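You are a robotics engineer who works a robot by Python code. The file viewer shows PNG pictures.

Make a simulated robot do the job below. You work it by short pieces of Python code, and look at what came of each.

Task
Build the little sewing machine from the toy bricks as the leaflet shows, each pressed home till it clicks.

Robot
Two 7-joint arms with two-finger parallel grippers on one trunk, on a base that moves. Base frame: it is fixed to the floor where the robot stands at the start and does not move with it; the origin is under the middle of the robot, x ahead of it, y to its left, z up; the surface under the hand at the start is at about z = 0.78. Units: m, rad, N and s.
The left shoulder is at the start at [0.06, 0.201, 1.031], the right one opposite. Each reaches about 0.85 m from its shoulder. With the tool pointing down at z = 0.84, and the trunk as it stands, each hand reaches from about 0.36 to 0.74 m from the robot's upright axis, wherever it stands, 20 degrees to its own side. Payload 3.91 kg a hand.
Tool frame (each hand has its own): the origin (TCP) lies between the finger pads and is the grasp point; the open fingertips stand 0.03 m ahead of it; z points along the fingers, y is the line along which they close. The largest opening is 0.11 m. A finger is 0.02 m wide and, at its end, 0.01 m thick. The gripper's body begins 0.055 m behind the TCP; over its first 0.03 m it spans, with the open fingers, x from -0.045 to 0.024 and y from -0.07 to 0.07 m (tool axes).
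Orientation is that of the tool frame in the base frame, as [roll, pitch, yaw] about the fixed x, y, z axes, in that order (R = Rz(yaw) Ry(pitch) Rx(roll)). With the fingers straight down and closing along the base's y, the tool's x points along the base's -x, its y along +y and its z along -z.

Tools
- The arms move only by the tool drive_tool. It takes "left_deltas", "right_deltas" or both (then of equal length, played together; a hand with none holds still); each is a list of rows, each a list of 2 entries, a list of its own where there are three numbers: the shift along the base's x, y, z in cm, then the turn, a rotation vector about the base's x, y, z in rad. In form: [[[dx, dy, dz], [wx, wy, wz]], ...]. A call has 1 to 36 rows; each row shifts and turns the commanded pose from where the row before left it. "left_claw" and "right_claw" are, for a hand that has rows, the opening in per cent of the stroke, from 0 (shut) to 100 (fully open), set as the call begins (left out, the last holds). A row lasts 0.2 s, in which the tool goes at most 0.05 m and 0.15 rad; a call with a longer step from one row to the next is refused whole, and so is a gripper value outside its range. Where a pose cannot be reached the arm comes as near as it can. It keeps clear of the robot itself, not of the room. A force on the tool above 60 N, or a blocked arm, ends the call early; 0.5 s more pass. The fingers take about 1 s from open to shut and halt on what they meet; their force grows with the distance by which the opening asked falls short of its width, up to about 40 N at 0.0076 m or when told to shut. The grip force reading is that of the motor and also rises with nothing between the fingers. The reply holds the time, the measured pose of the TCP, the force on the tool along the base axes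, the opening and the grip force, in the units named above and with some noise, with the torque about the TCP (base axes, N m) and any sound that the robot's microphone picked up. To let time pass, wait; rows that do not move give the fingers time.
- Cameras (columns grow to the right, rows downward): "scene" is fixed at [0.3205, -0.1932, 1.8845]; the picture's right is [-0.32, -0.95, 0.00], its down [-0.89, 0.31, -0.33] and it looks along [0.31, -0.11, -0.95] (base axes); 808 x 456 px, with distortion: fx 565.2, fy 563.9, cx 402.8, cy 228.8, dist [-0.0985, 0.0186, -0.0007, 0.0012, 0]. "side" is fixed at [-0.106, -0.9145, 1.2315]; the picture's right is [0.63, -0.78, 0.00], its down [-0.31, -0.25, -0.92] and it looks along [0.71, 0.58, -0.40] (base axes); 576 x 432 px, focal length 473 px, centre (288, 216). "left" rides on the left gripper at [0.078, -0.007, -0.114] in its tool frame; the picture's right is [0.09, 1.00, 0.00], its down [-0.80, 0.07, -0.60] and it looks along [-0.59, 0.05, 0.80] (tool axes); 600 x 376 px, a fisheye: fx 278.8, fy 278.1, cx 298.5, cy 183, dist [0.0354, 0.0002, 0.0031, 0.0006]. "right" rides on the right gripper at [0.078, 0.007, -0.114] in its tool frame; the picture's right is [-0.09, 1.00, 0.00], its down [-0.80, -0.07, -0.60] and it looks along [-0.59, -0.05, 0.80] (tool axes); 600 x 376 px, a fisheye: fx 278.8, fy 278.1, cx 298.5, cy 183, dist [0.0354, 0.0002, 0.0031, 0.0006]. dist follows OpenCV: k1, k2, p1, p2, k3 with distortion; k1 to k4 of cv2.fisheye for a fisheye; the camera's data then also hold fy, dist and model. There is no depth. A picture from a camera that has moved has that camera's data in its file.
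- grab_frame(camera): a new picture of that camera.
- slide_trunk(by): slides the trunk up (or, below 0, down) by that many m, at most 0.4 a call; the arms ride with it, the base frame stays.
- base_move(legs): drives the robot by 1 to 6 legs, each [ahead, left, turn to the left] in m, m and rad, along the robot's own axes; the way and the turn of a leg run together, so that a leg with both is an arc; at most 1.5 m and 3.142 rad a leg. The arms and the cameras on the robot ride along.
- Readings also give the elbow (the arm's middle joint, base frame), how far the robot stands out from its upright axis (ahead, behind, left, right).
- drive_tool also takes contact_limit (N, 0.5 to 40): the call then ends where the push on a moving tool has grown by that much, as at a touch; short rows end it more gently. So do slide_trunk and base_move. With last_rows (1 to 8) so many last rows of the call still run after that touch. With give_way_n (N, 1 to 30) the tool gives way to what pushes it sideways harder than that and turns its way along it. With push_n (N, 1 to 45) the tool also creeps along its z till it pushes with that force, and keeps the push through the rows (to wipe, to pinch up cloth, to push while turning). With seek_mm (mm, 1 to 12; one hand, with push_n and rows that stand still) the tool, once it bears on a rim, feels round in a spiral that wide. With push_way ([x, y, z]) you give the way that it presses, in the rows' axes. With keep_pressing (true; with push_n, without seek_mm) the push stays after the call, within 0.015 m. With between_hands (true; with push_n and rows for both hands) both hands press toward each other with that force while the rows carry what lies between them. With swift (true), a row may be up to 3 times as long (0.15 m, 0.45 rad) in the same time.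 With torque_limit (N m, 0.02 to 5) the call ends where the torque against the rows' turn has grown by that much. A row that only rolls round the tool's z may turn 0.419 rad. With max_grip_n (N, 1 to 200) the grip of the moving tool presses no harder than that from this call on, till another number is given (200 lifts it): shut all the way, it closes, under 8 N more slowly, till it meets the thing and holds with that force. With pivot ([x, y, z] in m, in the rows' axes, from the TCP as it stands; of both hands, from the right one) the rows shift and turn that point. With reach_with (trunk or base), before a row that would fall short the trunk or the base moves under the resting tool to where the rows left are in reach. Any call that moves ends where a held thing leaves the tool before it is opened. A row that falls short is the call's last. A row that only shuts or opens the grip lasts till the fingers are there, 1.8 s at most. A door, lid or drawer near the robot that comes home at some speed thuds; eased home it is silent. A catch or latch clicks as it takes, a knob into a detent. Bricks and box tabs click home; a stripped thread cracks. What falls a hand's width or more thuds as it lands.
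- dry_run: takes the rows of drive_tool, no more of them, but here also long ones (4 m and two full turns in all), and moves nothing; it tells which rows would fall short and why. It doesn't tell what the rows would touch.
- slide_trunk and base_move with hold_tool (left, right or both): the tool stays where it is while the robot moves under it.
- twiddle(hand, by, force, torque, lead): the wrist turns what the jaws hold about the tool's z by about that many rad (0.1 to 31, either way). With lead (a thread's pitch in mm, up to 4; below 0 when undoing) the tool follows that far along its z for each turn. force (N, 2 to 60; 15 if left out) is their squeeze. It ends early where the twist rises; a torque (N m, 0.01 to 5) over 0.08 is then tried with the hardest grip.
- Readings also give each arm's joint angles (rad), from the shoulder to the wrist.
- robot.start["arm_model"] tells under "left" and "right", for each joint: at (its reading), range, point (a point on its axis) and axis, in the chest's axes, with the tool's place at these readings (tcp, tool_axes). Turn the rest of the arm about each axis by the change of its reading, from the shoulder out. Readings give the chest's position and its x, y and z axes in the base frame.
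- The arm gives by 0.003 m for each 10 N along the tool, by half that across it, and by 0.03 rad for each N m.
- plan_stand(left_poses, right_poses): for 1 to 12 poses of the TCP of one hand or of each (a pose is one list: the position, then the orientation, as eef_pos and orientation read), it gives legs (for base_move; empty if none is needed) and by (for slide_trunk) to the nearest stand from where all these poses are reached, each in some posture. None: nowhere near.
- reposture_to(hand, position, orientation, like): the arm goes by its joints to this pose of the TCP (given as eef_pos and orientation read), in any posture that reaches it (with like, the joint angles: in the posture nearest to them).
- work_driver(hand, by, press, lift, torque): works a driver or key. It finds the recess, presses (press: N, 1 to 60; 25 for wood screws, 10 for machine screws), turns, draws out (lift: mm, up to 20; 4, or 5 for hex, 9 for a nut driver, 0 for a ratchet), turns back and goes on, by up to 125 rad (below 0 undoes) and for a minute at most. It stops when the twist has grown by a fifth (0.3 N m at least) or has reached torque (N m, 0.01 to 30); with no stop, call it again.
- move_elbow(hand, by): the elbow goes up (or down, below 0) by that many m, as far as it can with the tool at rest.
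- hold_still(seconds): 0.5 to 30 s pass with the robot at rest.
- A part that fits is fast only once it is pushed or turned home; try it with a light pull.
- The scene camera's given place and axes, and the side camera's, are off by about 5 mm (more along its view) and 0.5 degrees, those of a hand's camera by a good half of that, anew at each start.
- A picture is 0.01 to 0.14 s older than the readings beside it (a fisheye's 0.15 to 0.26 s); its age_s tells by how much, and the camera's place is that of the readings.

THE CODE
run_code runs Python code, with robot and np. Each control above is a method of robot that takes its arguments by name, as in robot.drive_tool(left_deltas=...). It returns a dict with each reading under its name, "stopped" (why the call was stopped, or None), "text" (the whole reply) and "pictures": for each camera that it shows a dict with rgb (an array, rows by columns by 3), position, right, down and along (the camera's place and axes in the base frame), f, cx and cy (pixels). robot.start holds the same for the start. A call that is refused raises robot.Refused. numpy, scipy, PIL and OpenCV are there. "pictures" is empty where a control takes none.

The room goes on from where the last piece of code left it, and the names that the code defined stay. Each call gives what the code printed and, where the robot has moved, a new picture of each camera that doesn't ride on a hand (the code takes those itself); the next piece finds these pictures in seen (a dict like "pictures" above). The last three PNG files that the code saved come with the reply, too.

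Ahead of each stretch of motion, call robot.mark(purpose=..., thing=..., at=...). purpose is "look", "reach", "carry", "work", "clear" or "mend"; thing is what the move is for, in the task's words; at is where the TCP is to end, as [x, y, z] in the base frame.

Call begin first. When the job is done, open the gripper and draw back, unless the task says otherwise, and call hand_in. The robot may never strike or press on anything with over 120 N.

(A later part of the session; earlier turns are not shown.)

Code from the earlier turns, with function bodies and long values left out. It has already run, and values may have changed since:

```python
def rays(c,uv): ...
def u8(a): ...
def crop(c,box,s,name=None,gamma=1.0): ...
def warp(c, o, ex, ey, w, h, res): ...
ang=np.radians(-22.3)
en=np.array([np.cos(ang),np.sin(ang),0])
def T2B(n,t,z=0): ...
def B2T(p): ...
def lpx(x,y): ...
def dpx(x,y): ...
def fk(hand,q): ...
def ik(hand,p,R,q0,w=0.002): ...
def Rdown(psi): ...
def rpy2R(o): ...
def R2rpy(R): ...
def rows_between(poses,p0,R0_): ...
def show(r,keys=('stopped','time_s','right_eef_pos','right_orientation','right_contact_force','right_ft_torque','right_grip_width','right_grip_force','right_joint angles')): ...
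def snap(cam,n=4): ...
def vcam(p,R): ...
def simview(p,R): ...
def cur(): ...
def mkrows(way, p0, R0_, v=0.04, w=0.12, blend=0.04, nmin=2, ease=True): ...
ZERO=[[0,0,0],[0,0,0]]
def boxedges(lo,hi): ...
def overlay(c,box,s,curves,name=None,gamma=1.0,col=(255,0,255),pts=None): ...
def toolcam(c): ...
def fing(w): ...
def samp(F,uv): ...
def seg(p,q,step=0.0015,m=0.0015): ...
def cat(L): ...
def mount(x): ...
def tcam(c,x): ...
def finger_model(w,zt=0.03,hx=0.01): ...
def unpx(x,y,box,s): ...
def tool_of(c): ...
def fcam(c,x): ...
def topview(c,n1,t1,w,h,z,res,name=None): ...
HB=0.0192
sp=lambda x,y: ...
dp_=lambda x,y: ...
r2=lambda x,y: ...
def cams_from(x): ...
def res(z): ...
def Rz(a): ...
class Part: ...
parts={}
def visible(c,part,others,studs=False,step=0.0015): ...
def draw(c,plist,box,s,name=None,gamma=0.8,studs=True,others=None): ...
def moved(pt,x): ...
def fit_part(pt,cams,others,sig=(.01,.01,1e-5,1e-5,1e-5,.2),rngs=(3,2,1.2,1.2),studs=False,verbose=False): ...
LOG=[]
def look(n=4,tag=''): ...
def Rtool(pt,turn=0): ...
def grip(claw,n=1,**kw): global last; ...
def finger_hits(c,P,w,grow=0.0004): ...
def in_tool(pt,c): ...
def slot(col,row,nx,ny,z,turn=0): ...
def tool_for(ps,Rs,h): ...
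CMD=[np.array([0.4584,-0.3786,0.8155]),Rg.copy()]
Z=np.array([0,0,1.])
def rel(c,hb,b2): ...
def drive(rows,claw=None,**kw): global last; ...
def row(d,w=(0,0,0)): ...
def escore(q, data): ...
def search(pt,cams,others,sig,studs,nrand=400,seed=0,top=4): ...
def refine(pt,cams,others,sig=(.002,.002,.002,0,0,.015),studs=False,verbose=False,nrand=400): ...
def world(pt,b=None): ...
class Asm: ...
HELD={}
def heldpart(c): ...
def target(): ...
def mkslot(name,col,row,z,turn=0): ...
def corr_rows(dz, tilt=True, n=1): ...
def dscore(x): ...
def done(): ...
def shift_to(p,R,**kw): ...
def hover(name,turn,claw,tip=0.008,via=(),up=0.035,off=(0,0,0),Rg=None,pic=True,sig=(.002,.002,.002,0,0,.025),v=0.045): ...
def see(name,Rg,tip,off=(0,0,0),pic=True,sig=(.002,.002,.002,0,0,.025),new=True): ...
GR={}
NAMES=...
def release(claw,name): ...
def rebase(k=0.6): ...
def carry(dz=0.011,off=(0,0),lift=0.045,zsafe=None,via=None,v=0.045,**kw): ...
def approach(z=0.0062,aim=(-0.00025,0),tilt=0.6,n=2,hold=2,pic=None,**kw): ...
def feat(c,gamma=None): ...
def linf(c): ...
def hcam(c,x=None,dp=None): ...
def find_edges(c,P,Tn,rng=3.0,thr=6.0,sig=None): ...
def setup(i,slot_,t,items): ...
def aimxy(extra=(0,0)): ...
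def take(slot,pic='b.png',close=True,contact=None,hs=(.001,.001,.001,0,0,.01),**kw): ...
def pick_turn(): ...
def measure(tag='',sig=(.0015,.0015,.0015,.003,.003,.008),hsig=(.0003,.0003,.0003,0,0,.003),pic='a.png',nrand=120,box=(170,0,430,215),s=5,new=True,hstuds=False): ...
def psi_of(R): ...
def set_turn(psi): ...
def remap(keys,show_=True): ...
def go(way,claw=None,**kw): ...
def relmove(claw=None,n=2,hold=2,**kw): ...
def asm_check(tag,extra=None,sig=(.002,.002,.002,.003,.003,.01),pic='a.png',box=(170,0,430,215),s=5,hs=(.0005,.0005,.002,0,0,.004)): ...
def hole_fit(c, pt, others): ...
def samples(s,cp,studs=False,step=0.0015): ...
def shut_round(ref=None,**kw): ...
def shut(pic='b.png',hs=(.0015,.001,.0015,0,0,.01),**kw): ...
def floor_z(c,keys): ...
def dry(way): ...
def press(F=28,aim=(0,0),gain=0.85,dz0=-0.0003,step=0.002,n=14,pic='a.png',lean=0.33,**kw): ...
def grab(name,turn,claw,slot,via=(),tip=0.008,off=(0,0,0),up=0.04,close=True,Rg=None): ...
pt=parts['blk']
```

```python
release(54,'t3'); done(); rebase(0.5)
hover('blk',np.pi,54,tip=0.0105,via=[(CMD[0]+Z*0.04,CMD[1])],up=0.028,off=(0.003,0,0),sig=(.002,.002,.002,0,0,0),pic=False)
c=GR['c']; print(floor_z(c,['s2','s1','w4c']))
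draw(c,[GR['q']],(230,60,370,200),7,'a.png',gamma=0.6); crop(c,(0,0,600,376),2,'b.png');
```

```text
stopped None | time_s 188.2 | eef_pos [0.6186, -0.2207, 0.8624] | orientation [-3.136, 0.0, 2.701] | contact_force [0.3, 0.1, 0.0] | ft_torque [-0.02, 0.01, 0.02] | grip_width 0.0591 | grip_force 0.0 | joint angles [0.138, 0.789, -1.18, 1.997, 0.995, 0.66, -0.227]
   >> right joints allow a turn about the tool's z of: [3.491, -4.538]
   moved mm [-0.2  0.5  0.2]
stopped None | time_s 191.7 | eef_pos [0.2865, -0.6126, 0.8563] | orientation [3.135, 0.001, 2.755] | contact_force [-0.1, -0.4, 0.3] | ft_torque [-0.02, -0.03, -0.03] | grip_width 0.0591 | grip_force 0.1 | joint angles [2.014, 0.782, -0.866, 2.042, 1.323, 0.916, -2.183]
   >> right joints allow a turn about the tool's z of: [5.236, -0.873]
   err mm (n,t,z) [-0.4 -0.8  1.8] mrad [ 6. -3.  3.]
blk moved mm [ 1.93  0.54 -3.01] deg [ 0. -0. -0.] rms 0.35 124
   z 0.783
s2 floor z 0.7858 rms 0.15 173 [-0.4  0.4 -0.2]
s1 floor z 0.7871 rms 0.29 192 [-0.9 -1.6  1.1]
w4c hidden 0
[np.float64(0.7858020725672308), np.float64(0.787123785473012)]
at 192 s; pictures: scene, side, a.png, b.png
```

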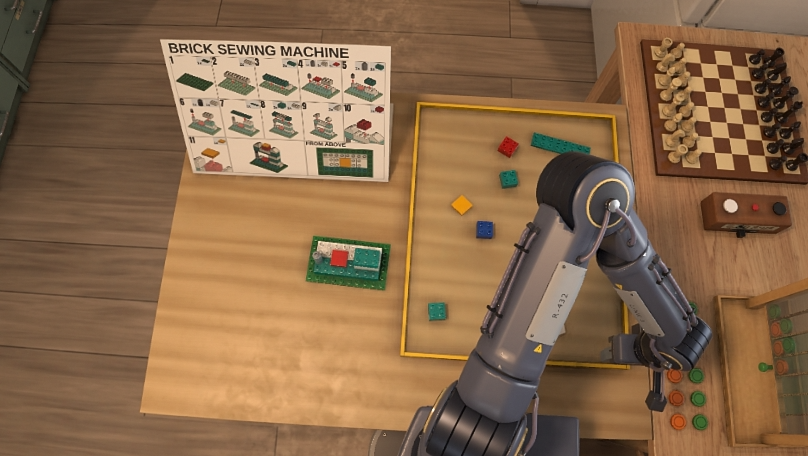

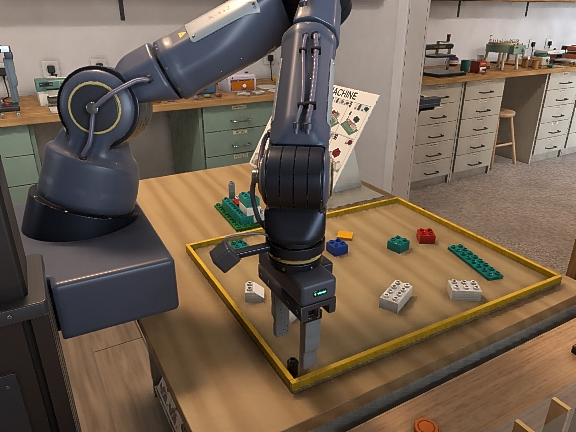

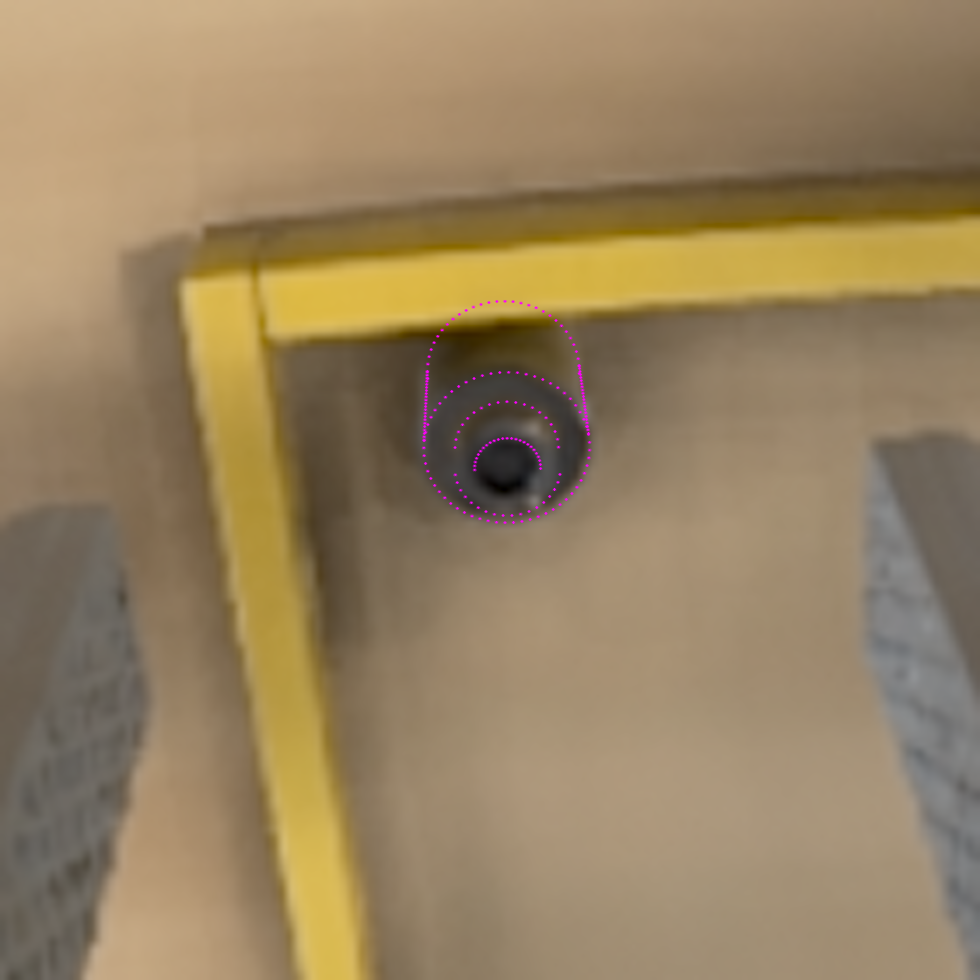

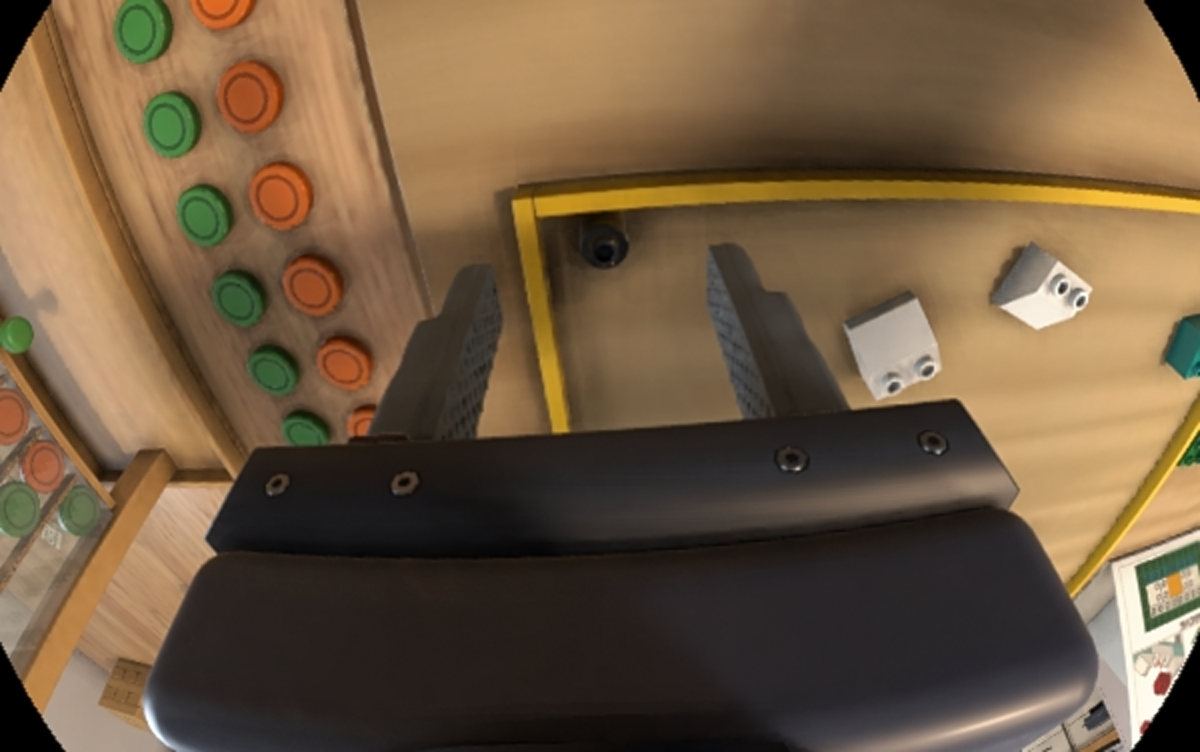

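```python
c=GR['c']
def bp(c,uv,z): d=rays(c,uv); return c['position']+d*((z-c['position'][2])/d[:,2])[:,None]
A=lambda x,y:[(x+0.5)/7-0.5+230,(y+0.5)/7-0.5+60]
bot=bp(c,[A(204,228)],0.780)[0]; print('outer bottom corner',B2T(bot))
for z in [0.794,0.796,0.798,0.800,0.802]:
    print(z,'outer top',B2T(bp(c,[A(181,279)],z)[0])[:2].round(4),'inner top',B2T(bp(c,[A(270,344)],z)[0])[:2].round(4),'near inner',B2T(bp(c,[A(700,306)],z)[0])[:2].round(4),'right inner',B2T(bp(c,[A(297,500)],z)[0])[:2].round(4))
q=GR['q'].copy(); d=c['position']-q.p; q.p=q.p+d*(0.786-q.p[2])/d[2]; print('round',B2T(q.p).round(4))
```

```text
outer bottom corner [ 0.4794 -0.4851  0.78  ]
0.794 outer top [ 0.4799 -0.4857] inner top [ 0.4874 -0.4783] near inner [ 0.4872 -0.4375] right inner [ 0.5041 -0.4779]
0.796 outer top [ 0.4792 -0.4853] inner top [ 0.4866 -0.478 ] near inner [ 0.4865 -0.4376] right inner [ 0.5031 -0.4777]
0.798 outer top [ 0.4785 -0.485 ] inner top [ 0.4859 -0.4777] near inner [ 0.4857 -0.4378] right inner [ 0.5022 -0.4774]
0.8 outer top [ 0.4779 -0.4846] inner top [ 0.4851 -0.4774] near inner [ 0.485 -0.438] right inner [ 0.5013 -0.4771]
0.802 outer top [ 0.4772 -0.4842] inner top [ 0.4844 -0.4771] near inner [ 0.4842 -0.4382] right inner [ 0.5003 -0.4768]
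round [ 0.4956 -0.4567  0.786 ]
at 192 s; pictures: none, as the robot has not moved
```

```python
GR['q']=q; GR['tip']=0.0112; GR['off']=(0.0015,0.0005,0)
relmove(claw=22,n=3,hold=1,contact_limit=5)
c=look(4,'down blk'); print(floor_z(c,['s2','s1']))
q2=refine(q,[c],[],sig=(.002,.002,0,0,0,0),nrand=200,studs=True); print(B2T(q2.p),q2.rms,in_tool(q2,c)[0]*1000)
draw(c,[q2],(230,60,370,200),7,'a.png',gamma=0.6);
```

```text
stopped None | time_s 193.5 | eef_pos [0.2862, -0.6101, 0.8259] | orientation [3.135, 0.001, 2.755] | contact_force [1.0, 0.0, -0.9] | ft_torque [0.0, 0.01, -0.01] | grip_width 0.0242 | grip_force 0.2 | joint angles [2.037, 0.853, -0.796, 2.033, 1.421, 0.876, -2.241]
   >> right joints allow a turn about the tool's z of: [5.236, -0.698]
   moved mm [ -1.2   2.2 -30.4]
s2 hidden 75
s1 floor z 0.7878 rms 0.31 186 [-1.4 -2.7  1.8]
[np.float64(0.7878446947790732)]
[ 0.4953 -0.4568  0.786 ] 0.36254943797506284 [ 1.0149 -1.1789 39.8921]
at 193 s; pictures: scene, side, a.png
```

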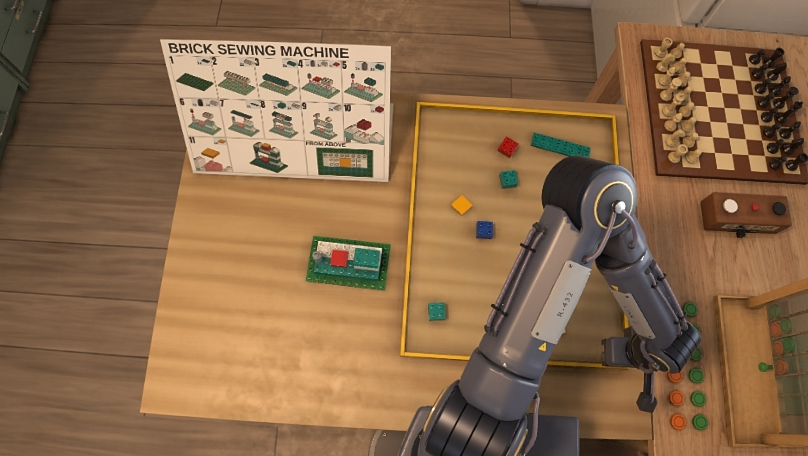

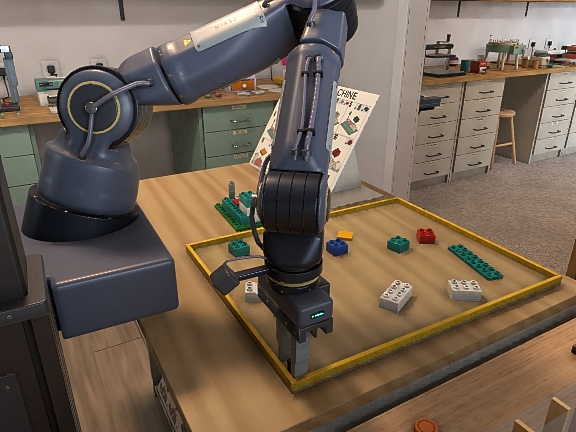

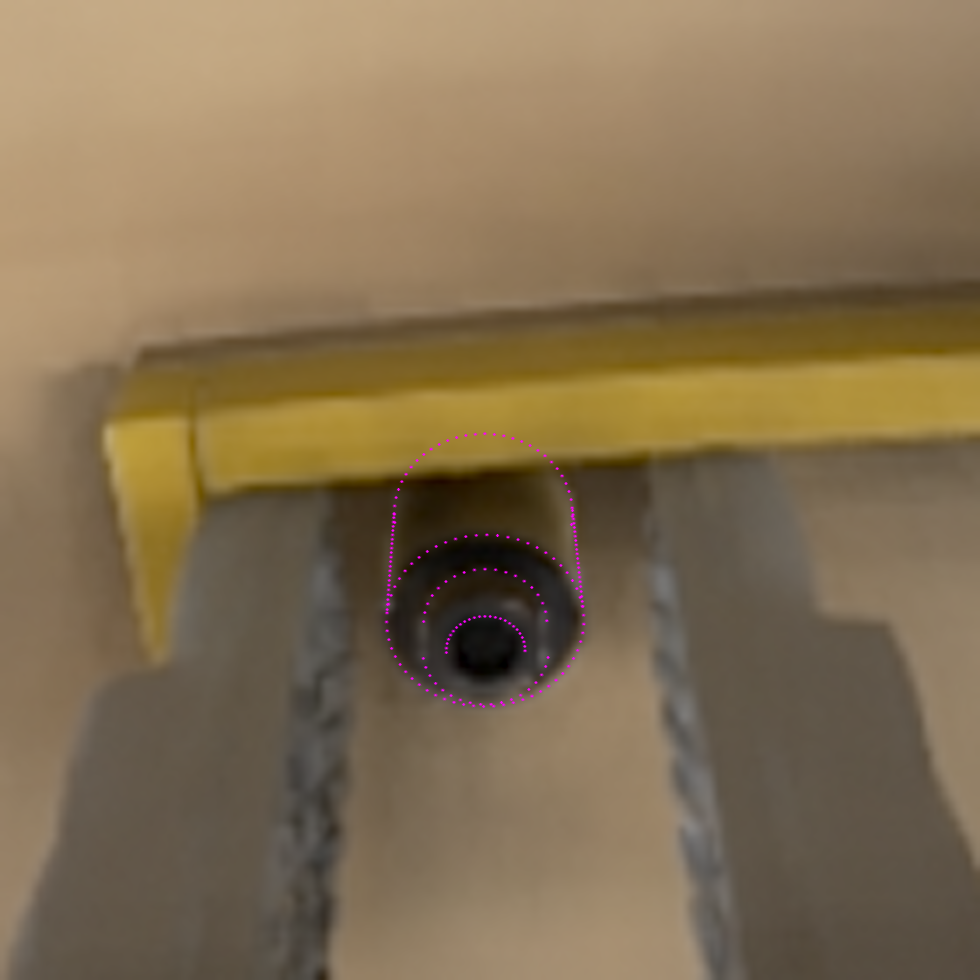

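```python
HELD.clear(); t,R_=in_tool(q2,c); HELD.update(part=parts['blk'],slot=mkslot('blk',1,2,3*HB),t=t*[1,0,1],R=GR['Rg'].T@q2.R)
drive([ZERO],claw=0)
c=look(8,'grip'); LOG[-1]['held']=c['held']=True; h=heldpart(c)
print(floor_z(c,['s2','s1']))
for k in ['s2','s1']:
    r_=refine(parts[k],[c],[h],sig=(.002,.002,.002,0,0,.02),studs=True); print(k,r_.p[2],r_.rms,r_.N)
h.p[2]=0.7863
h=refine(h,[c],[],sig=(.001,.0005,0,0,0,0),nrand=100,studs=True); HELD['t'],HELD['R']=in_tool(h,c); print(HELD['t']*1000,h.rms)
draw(c,[h],(255,90,345,190),9,'a.png',gamma=0.55); crop(c,(0,0,600,376),2,'b.png'); rebase(0.3)
```

```text
stopped None | time_s 194.0 | eef_pos [0.2862, -0.61, 0.826] | orientation [3.141, -0.003, 2.752] | contact_force [0.2, -0.1, -0.5] | ft_torque [-0.02, 0.04, 0.02] | grip_width 0.0144 | grip_force 39.2 | joint angles [2.035, 0.852, -0.796, 2.037, 1.424, 0.873, -2.243]
   >> right joints allow a turn about the tool's z of: [5.236, -0.698]
   moved mm [-0.   0.1  0.1]
s2 hidden 75
s1 floor z 0.7887 rms 0.43 193 [-0.7 -1.8  2.7]
[np.float64(0.7886744731258439)]
s2 0.7922939775204549 0.15030820035664966 51
s1 0.7887001444933889 0.4398800897836159 193
[ 0.5947 -0.119  39.7019] 0.29020872526477715
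at 194 s; pictures: scene, side, a.png, b.png
```

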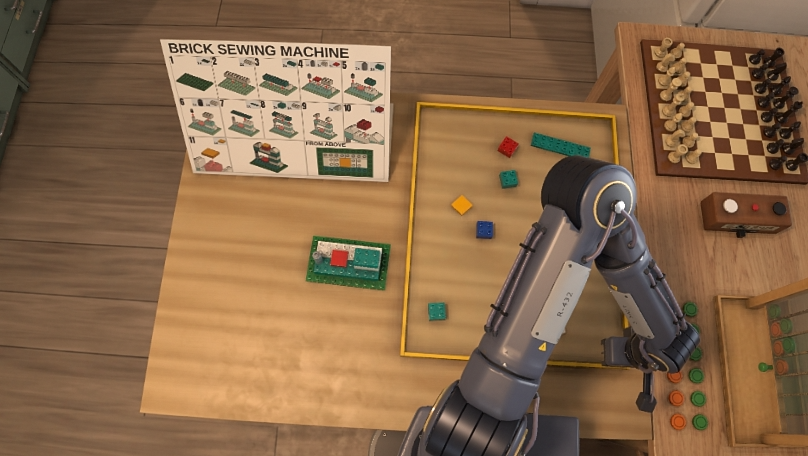

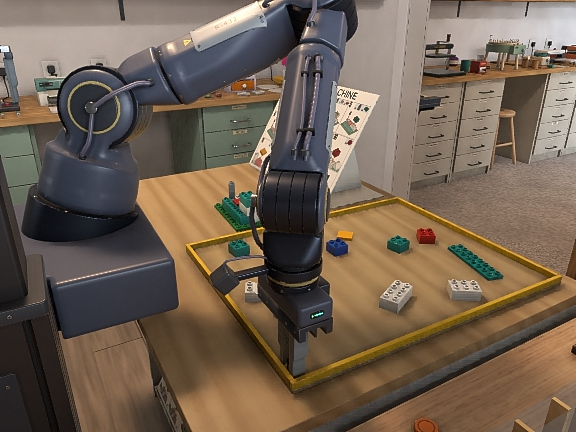

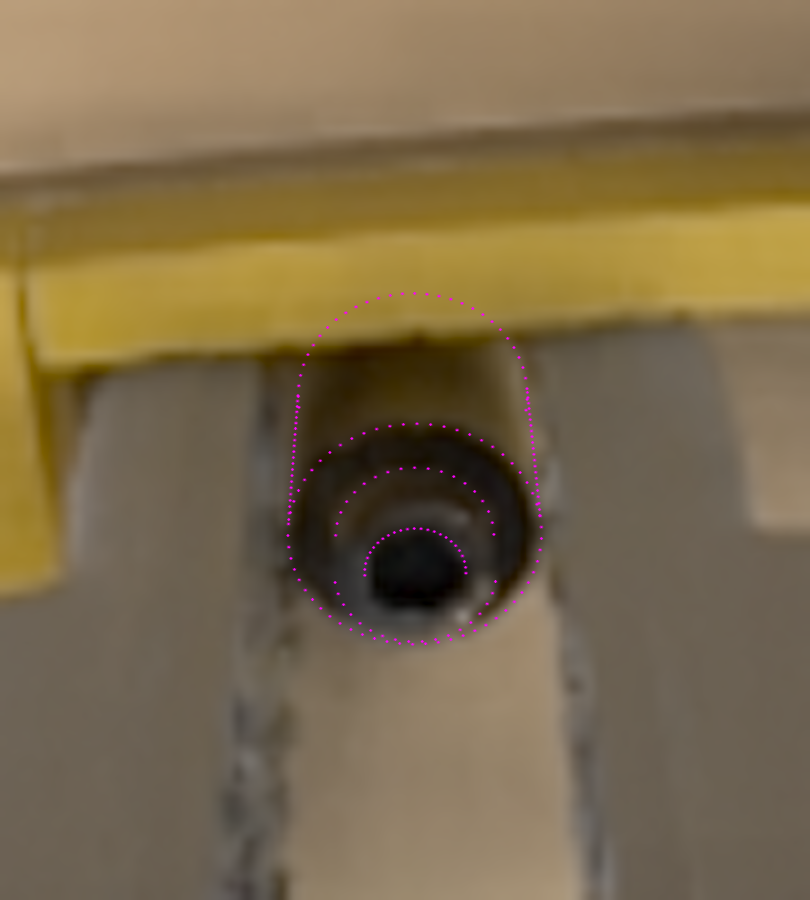

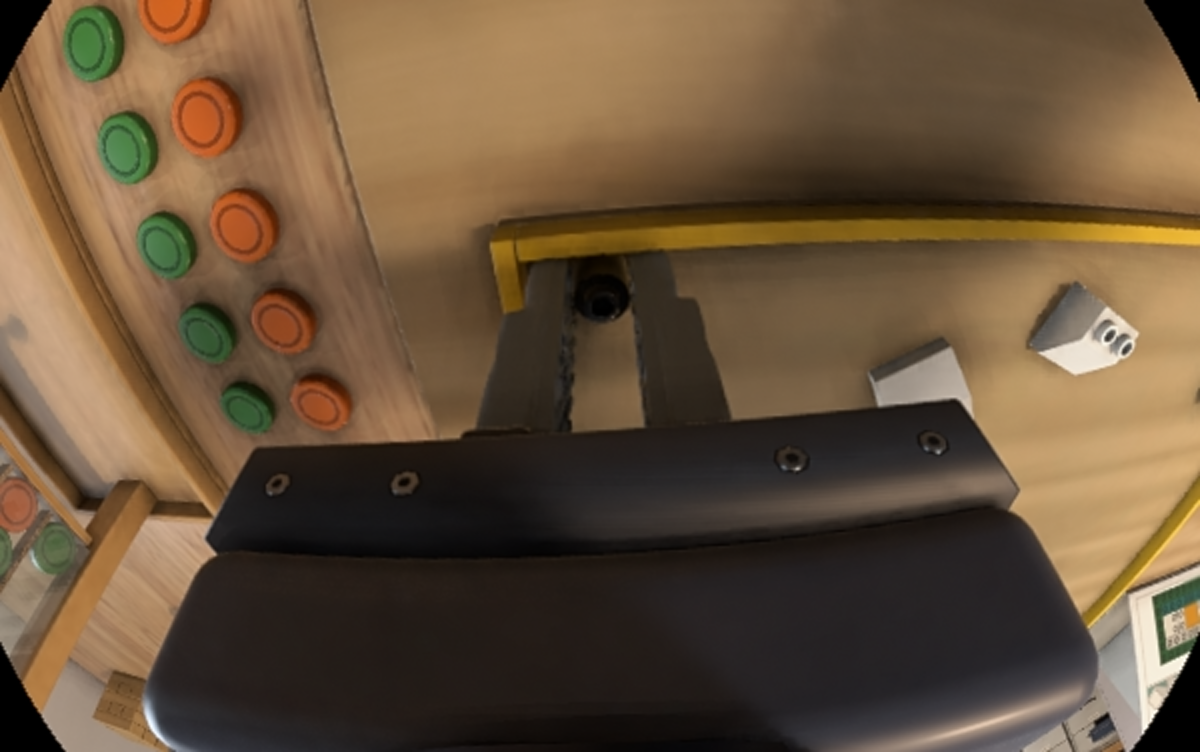

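```python
d=c['position']-h.p; h.p=h.p+d*(0.7872-h.p[2])/d[2]; HELD['t'],HELD['R']=in_tool(h,c); print(HELD['t']*1000)
def carry(dz=0.011,off=(0,0),lift=0.045,zsafe=None,via=None,v=0.045,away=(0,0,0),**kw):
    ps,Rs=target(); b=parts['base']; Rs=Rz(np.arctan2(Rs[1,0],Rs[0,0]))
    pp,Rp=tool_for(ps,Rs,(HELD['t'],HELD['R'])); ph=pp+b.R@np.array([off[0],off[1],0])
    robot.mark(purpose='carry',thing=NAMES[HELD['part'].name],at=pp.tolist())
    top=max(CMD[0][2]+lift+0.01,pp[2]+lift+0.005) if zsafe is None else zsafe
    way=[(CMD[0]+Z*(lift+0.01)+np.array(away),CMD[1])]+(via or [])+[(np.r_[ph[:2],top],Rp),(ph+Z*dz,Rp)]
    go(way,hold=2,v=v,w=0.14,blend=0.02); rebase()
    return measure('hover',sig=(.002,.002,.002,.003,.003,.01),nrand=250,**kw)
set_turn(180)
carry(dz=0.014,lift=0.045,away=en*0.008,hsig=(.0005,.0003,0,0,0,0),box=(240,60,360,180),s=9)
```

```text
[ 1.0348 -0.086  38.8032]
psi now 180 -> at place 180
stopped None | time_s 198.3 | eef_pos [0.6503, -0.1316, 0.8978] | orientation [3.141, -0.003, 2.752] | contact_force [-0.2, -0.1, 0.0] | ft_torque [0.01, 0.0, 0.03] | grip_width 0.0144 | grip_force 40.3 | joint angles [0.007, 0.757, -1.114, 1.798, 0.684, 0.75, 0.209]
   >> right joints allow a turn about the tool's z of: [3.142, -4.538]
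   err mm (n,t,z) [-1.2 -1.2  0.7] mrad [ 2.  3. -0.]
hover: off mm [ 1.46  0.38 14.95] deg [0.23 0.19 0.  ] | held [ 1.03 -0.09 38.8 ] refit [ 1.22 -0.06 38.8 ] rms 0.31 -> off [ 1.44  0.19 14.94] | base [0.6548 0.0699 0.7802] yaw -92.81 rms 0.29 n 1958
at 198 s; pictures: scene, side, a.png
```

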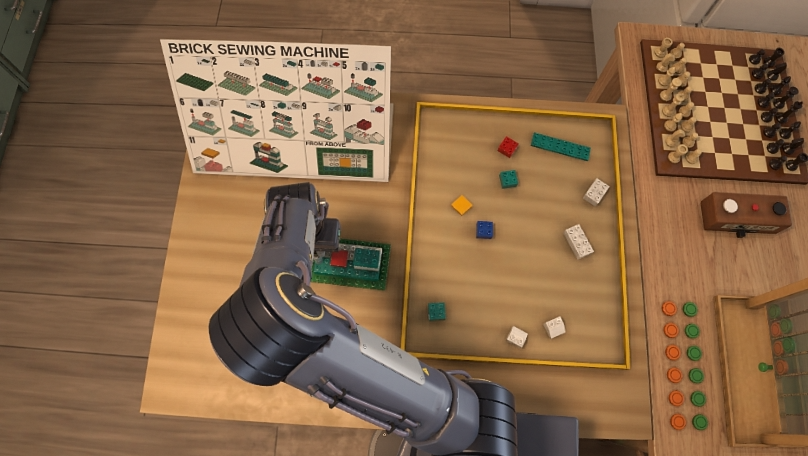

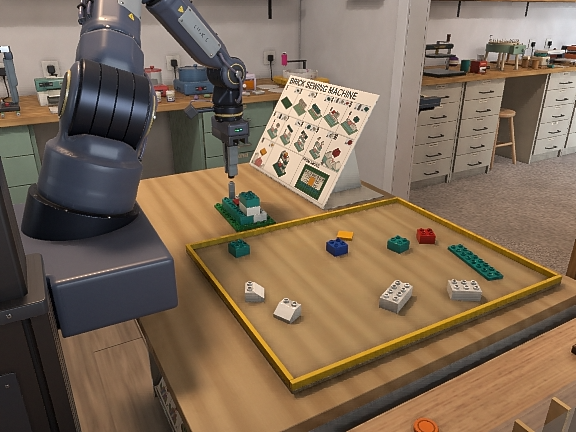

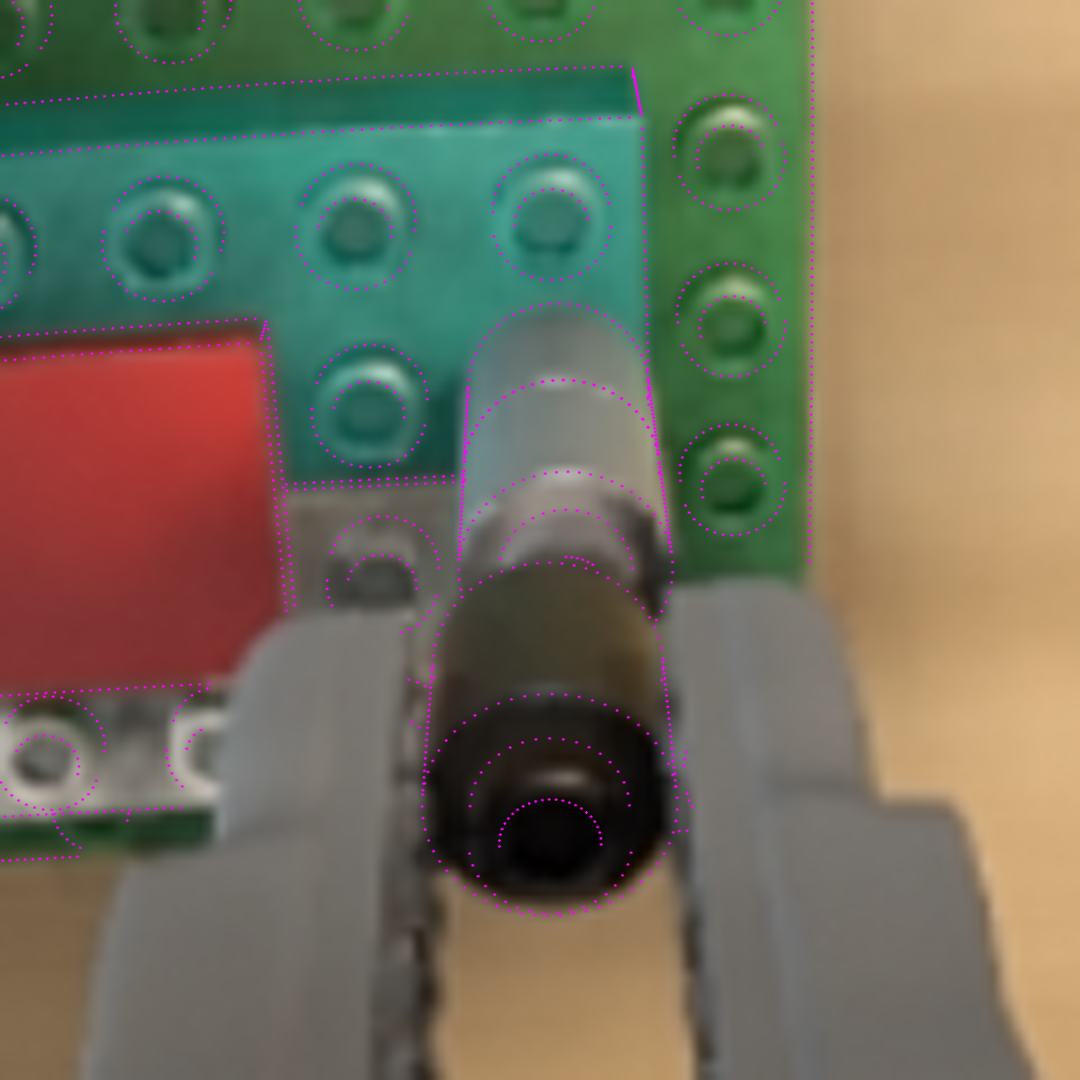

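```python
HELD['e'][:2]*=0.75
approach(z=0.0075,aim=(0,0),hsig=(.0005,.0003,0,0,0,0),pic='a.png',box=(240,60,360,180),s=9)
```

```text
stopped None | time_s 199.1 | eef_pos [0.6515, -0.1313, 0.8902] | orientation [3.14, -0.001, 2.754] | contact_force [0.1, -0.1, 0.2] | ft_torque [0.01, 0.01, 0.02] | grip_width 0.0144 | grip_force 40.4 | joint angles [0.03, 0.771, -1.091, 1.794, 0.698, 0.735, 0.201]
   >> right joints allow a turn about the tool's z of: [3.142, -4.538]
   moved mm [ 1.   0.7 -7.6]
near: off mm [0.71 0.92 6.93] deg [0.28 0.14 0.  ] | held [ 1.03 -0.09 38.8 ] refit [ 1.18 -0.01 38.8 ] rms 0.44 -> off [0.64 0.78 6.93] | base [0.6556 0.0701 0.7805] yaw -92.66 rms 0.30 n 1987
at 199 s; pictures: scene, side, a.png
```

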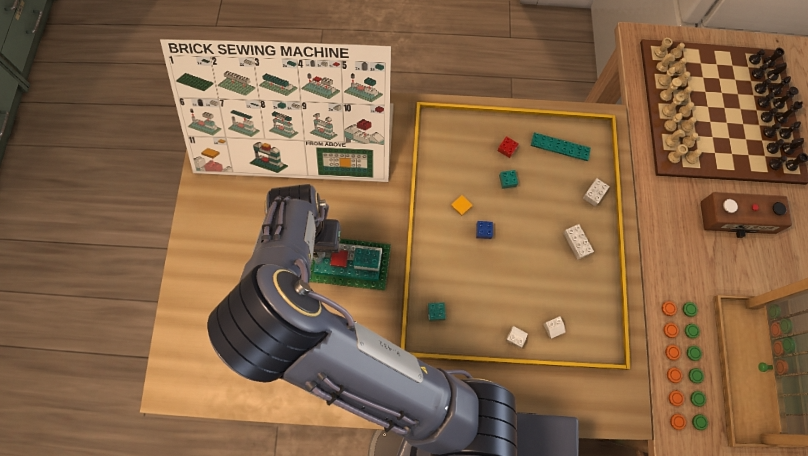

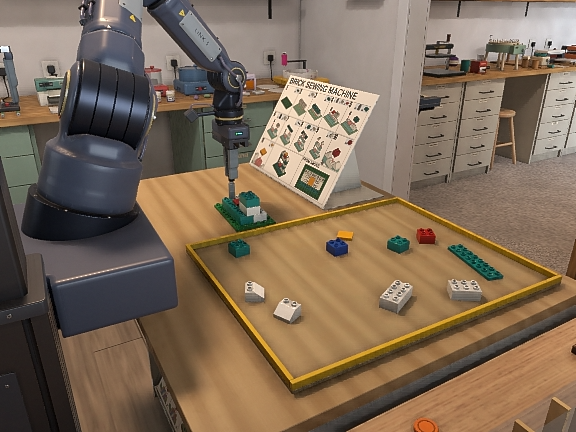

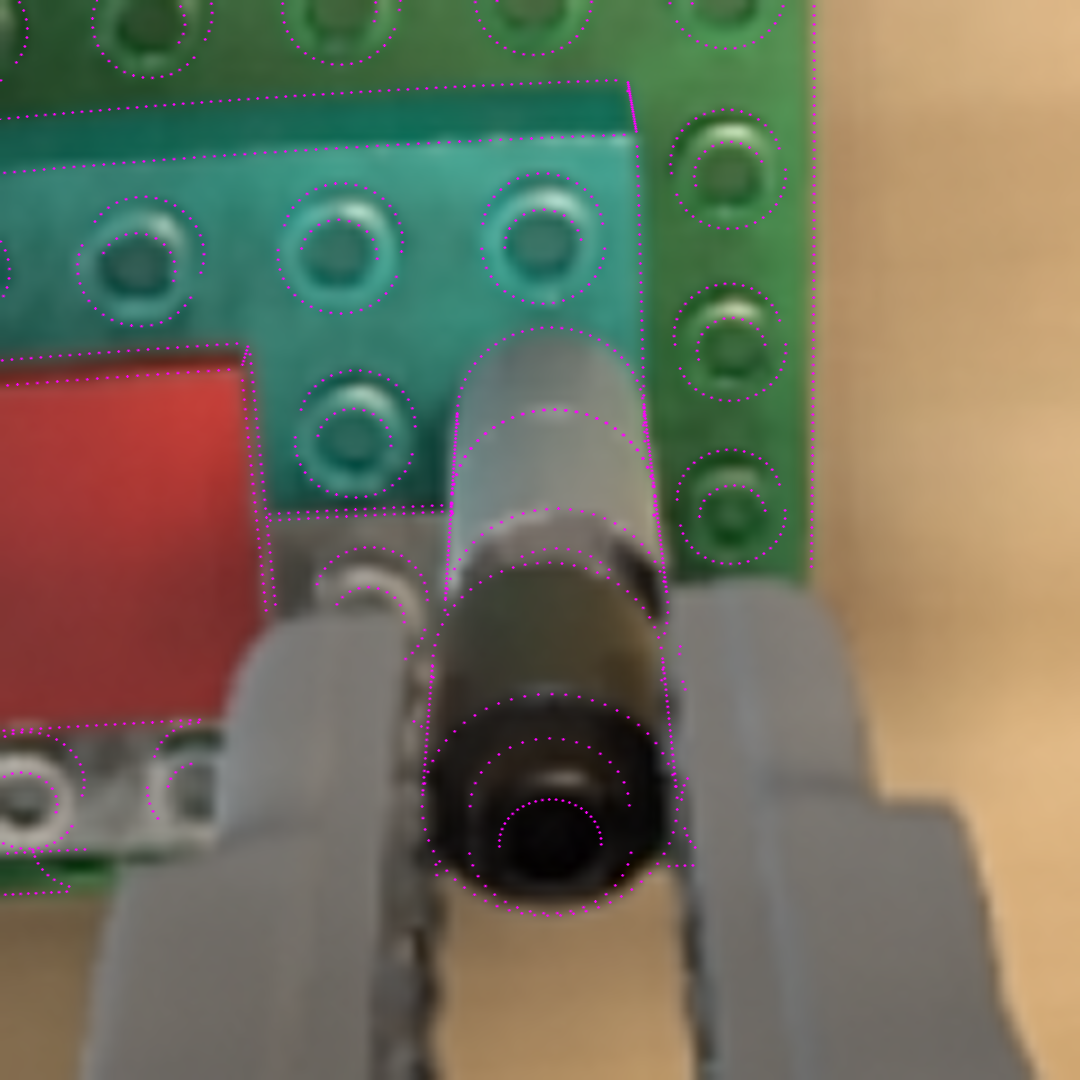

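```python
HELD['e'][:2]*=0.7
approach(z=0.0054,aim=(0,0),hsig=(.0005,.0003,0,0,0,0),pic='a.png',box=(240,60,360,180),s=9,n=1)
```

```text
stopped None | time_s 199.8 | eef_pos [0.6505, -0.1298, 0.8871] | orientation [-3.14, -0.002, 2.753] | contact_force [-0.2, -0.1, 0.7] | ft_torque [0.03, 0.03, -0.03] | grip_width 0.0144 | grip_force 39.8 | joint angles [0.019, 0.782, -1.103, 1.794, 0.714, 0.74, 0.192]
   >> right joints allow a turn about the tool's z of: [3.142, -4.538]
   moved mm [-1.5  1.  -3.1]
near: off mm [-0.19 -0.66  4.37] deg [0.22 0.17 0.  ] | held [ 1.03 -0.09 38.8 ] refit [ 1.32  0.07 38.8 ] rms 0.54 -> off [-0.33 -0.96  4.37] | base [0.6555 0.0697 0.7801] yaw -92.82 rms 0.29 n 1901
at 200 s; pictures: scene, side, a.png
```

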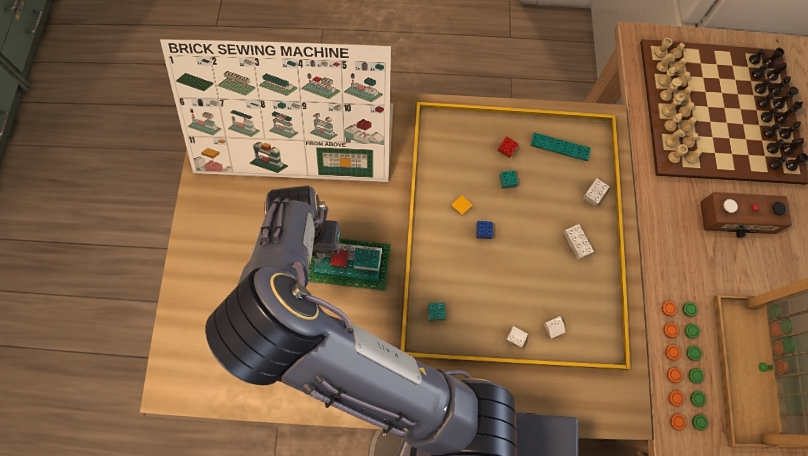

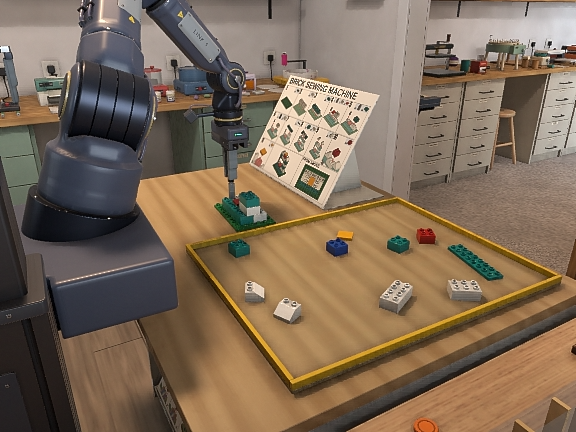

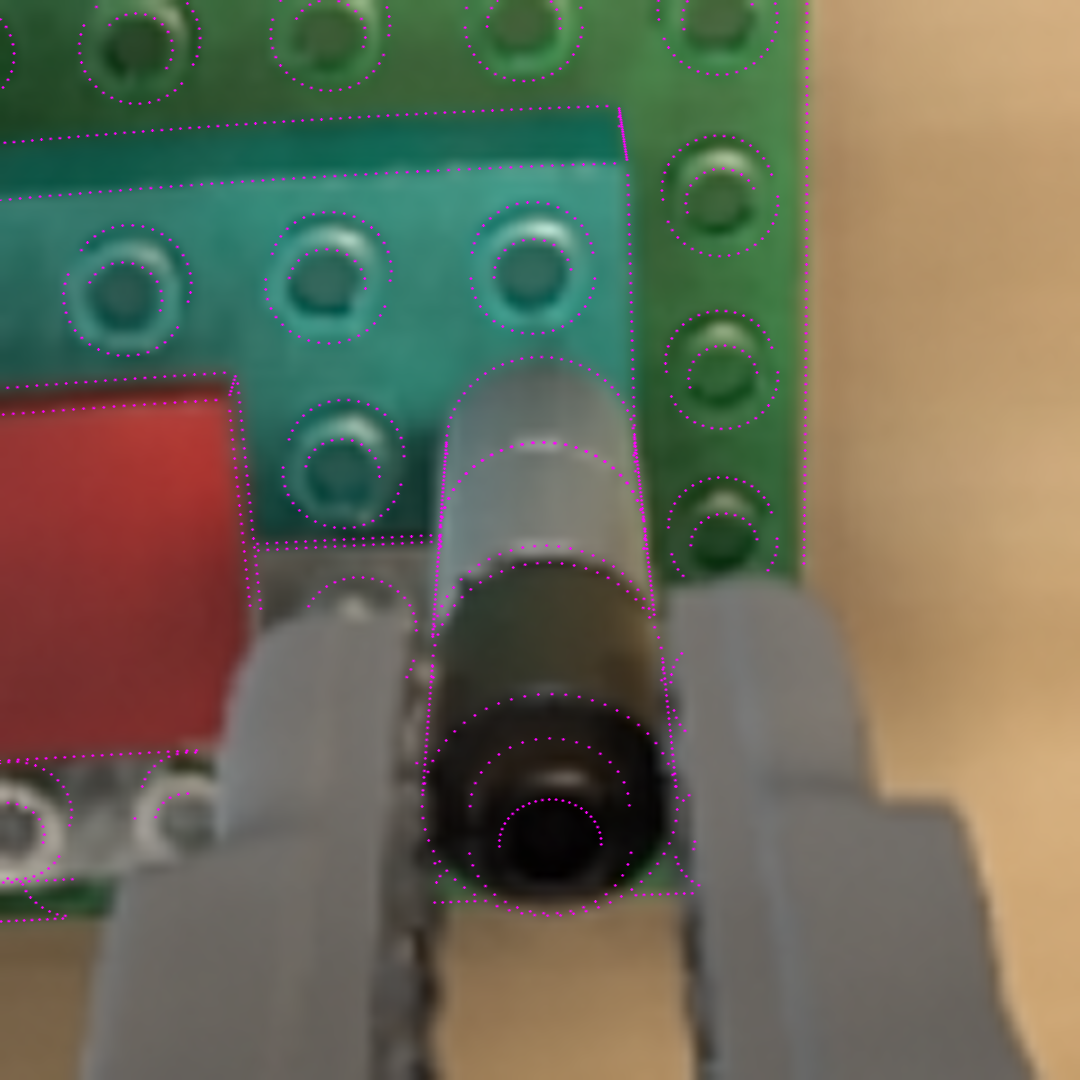

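```python
HELD['e'][1]-=0.0001
press(F=27,gain=0.55,dz0=0.0003,hsig=(.0004,.0003,0,0,0,0),box=(240,60,360,180),s=9)
```

```text
commanded [0.11 0.42]
stopped stopped in row 11 (right hand): the force on the tool changed by as much as was asked; the commanded pose now lies on the row's line, as far along as the tool got | time_s 202.5 | eef_pos [0.654, -0.13, 0.8832] | orientation [3.141, -0.004, 2.753] | contact_force [-0.2, 0.2, 3.6] | ft_torque [0.0, -0.05, -0.01] | grip_width 0.0144 | grip_force 40.1 | joint angles [0.042, 0.787, -1.084, 1.787, 0.719, 0.735, 0.187]
   >> right joints allow a turn about the tool's z of: [3.142, -4.538]
   >> heard: click
   >> stopped in row 11 (right hand): the force on the tool changed by as much as was asked; the commanded pose now lies on the row's line, as far along as the tool got
   moved mm [ 3.3  1.1 -3.9]
pressed: off mm [-0.14  0.56  0.08] deg [-0.04  0.17 -0.  ] | held [ 1.03 -0.09 38.8 ] refit [ 1.05 -0.08 38.8 ] rms 0.43 -> off [-0.14  0.55  0.08] | base [0.6574 0.0712 0.7804] yaw -93.08 rms 0.29 n 1923
CLICK
at 202 s; pictures: scene, side, a.png
```

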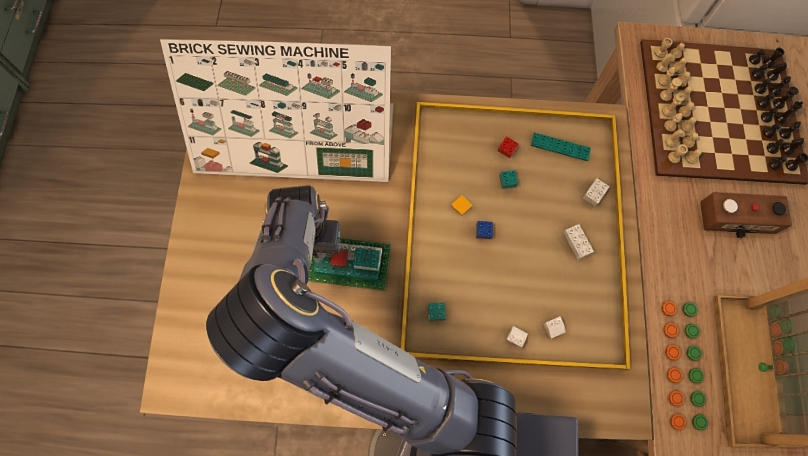

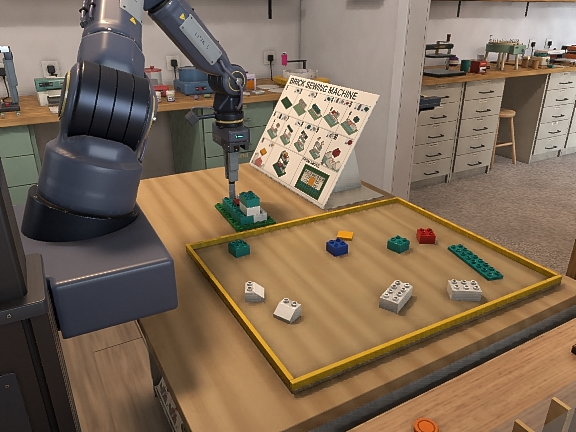

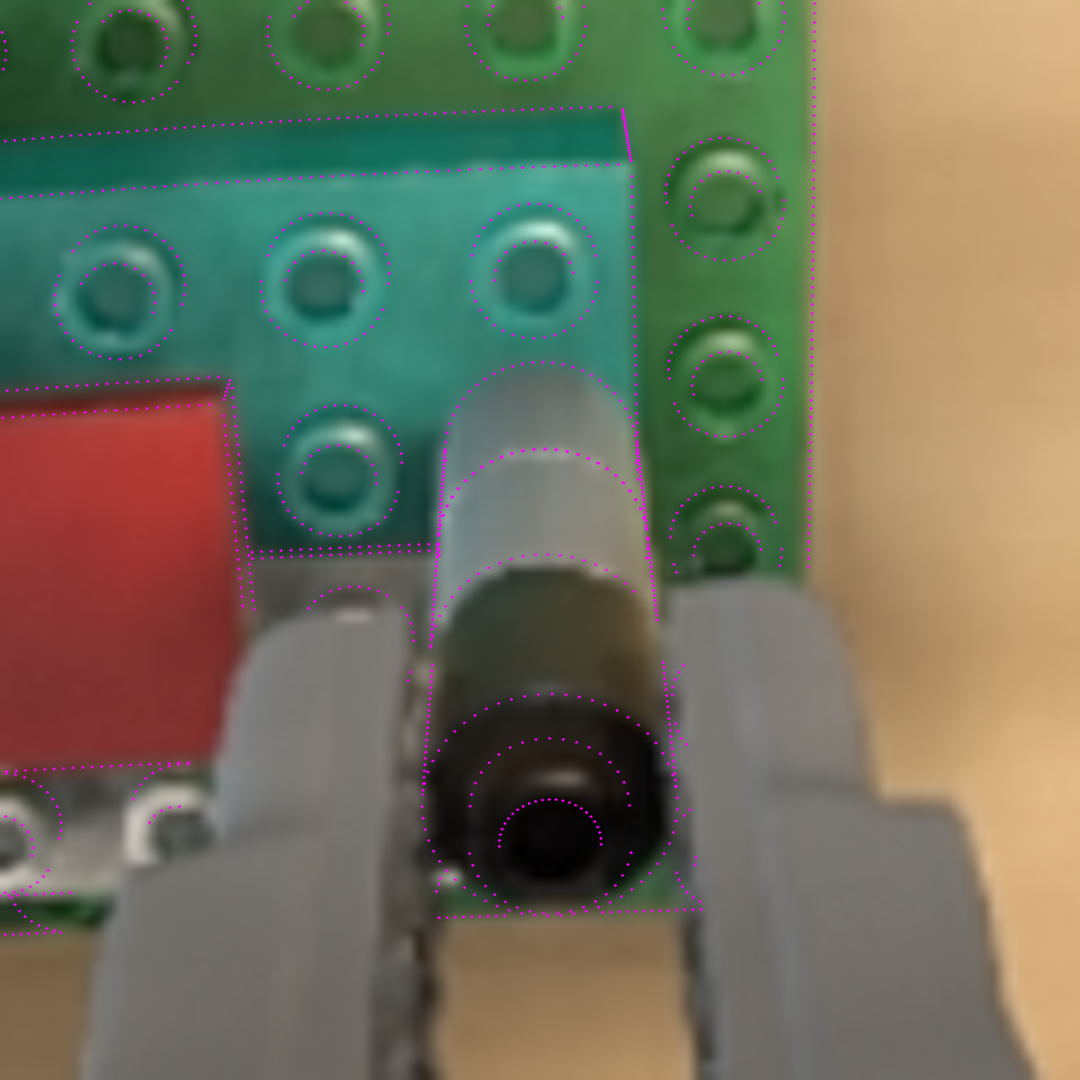

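```python
release(30,'blk'); done(); rebase(0.5)
grab('w3b',np.pi,45,mkslot('w3b',6,2,3*HB),via=[(CMD[0]+Z*0.04,CMD[1])],up=0.045)
```

```text
stopped None | time_s 203.2 | eef_pos [0.6521, -0.1302, 0.8824] | orientation [-3.141, -0.005, 2.751] | contact_force [0.1, 0.5, 0.1] | ft_torque [0.0, 0.03, 0.01] | grip_width 0.0334 | grip_force 0.1 | joint angles [0.044, 0.789, -1.082, 1.787, 0.719, 0.733, 0.185]
   >> right joints allow a turn about the tool's z of: [3.142, -4.538]
   moved mm [-1.7 -0.9 -0.8]
pick psi 146
stopped None | time_s 207.7 | eef_pos [0.6133, -0.7205, 0.8236] | orientation [3.136, 0.0, 2.163] | contact_force [-0.2, -0.2, -0.4] | ft_torque [-0.02, -0.01, 0.01] | grip_width 0.0491 | grip_force 0.1 | joint angles [1.717, 1.031, -0.853, 1.044, 1.031, 1.129, -0.405]
   >> right joints allow a turn about the tool's z of: [3.491, -3.142]
   err mm (n,t,z) [-0.  -0.7 -0.4] mrad [ 3. -5.  0.]
stopped None | time_s 208.7 | eef_pos [0.6133, -0.7202, 0.8238] | orientation [3.138, 0.0, 2.163] | contact_force [-0.1, 0.6, 0.2] | ft_torque [0.01, -0.01, 0.01] | grip_width 0.0301 | grip_force 39.8 | joint angles [1.716, 1.031, -0.855, 1.044, 1.03, 1.129, -0.403]
   >> right joints allow a turn about the tool's z of: [3.491, -3.142]
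   moved mm [-0.1  0.3  0.2]
held [ 0.47 -0.14 38.25] rms 0.30 278 bottom z 0.7856 | edges only [ 0.51 -0.16 38.13]
at 209 s; pictures: scene, side, b.png
```

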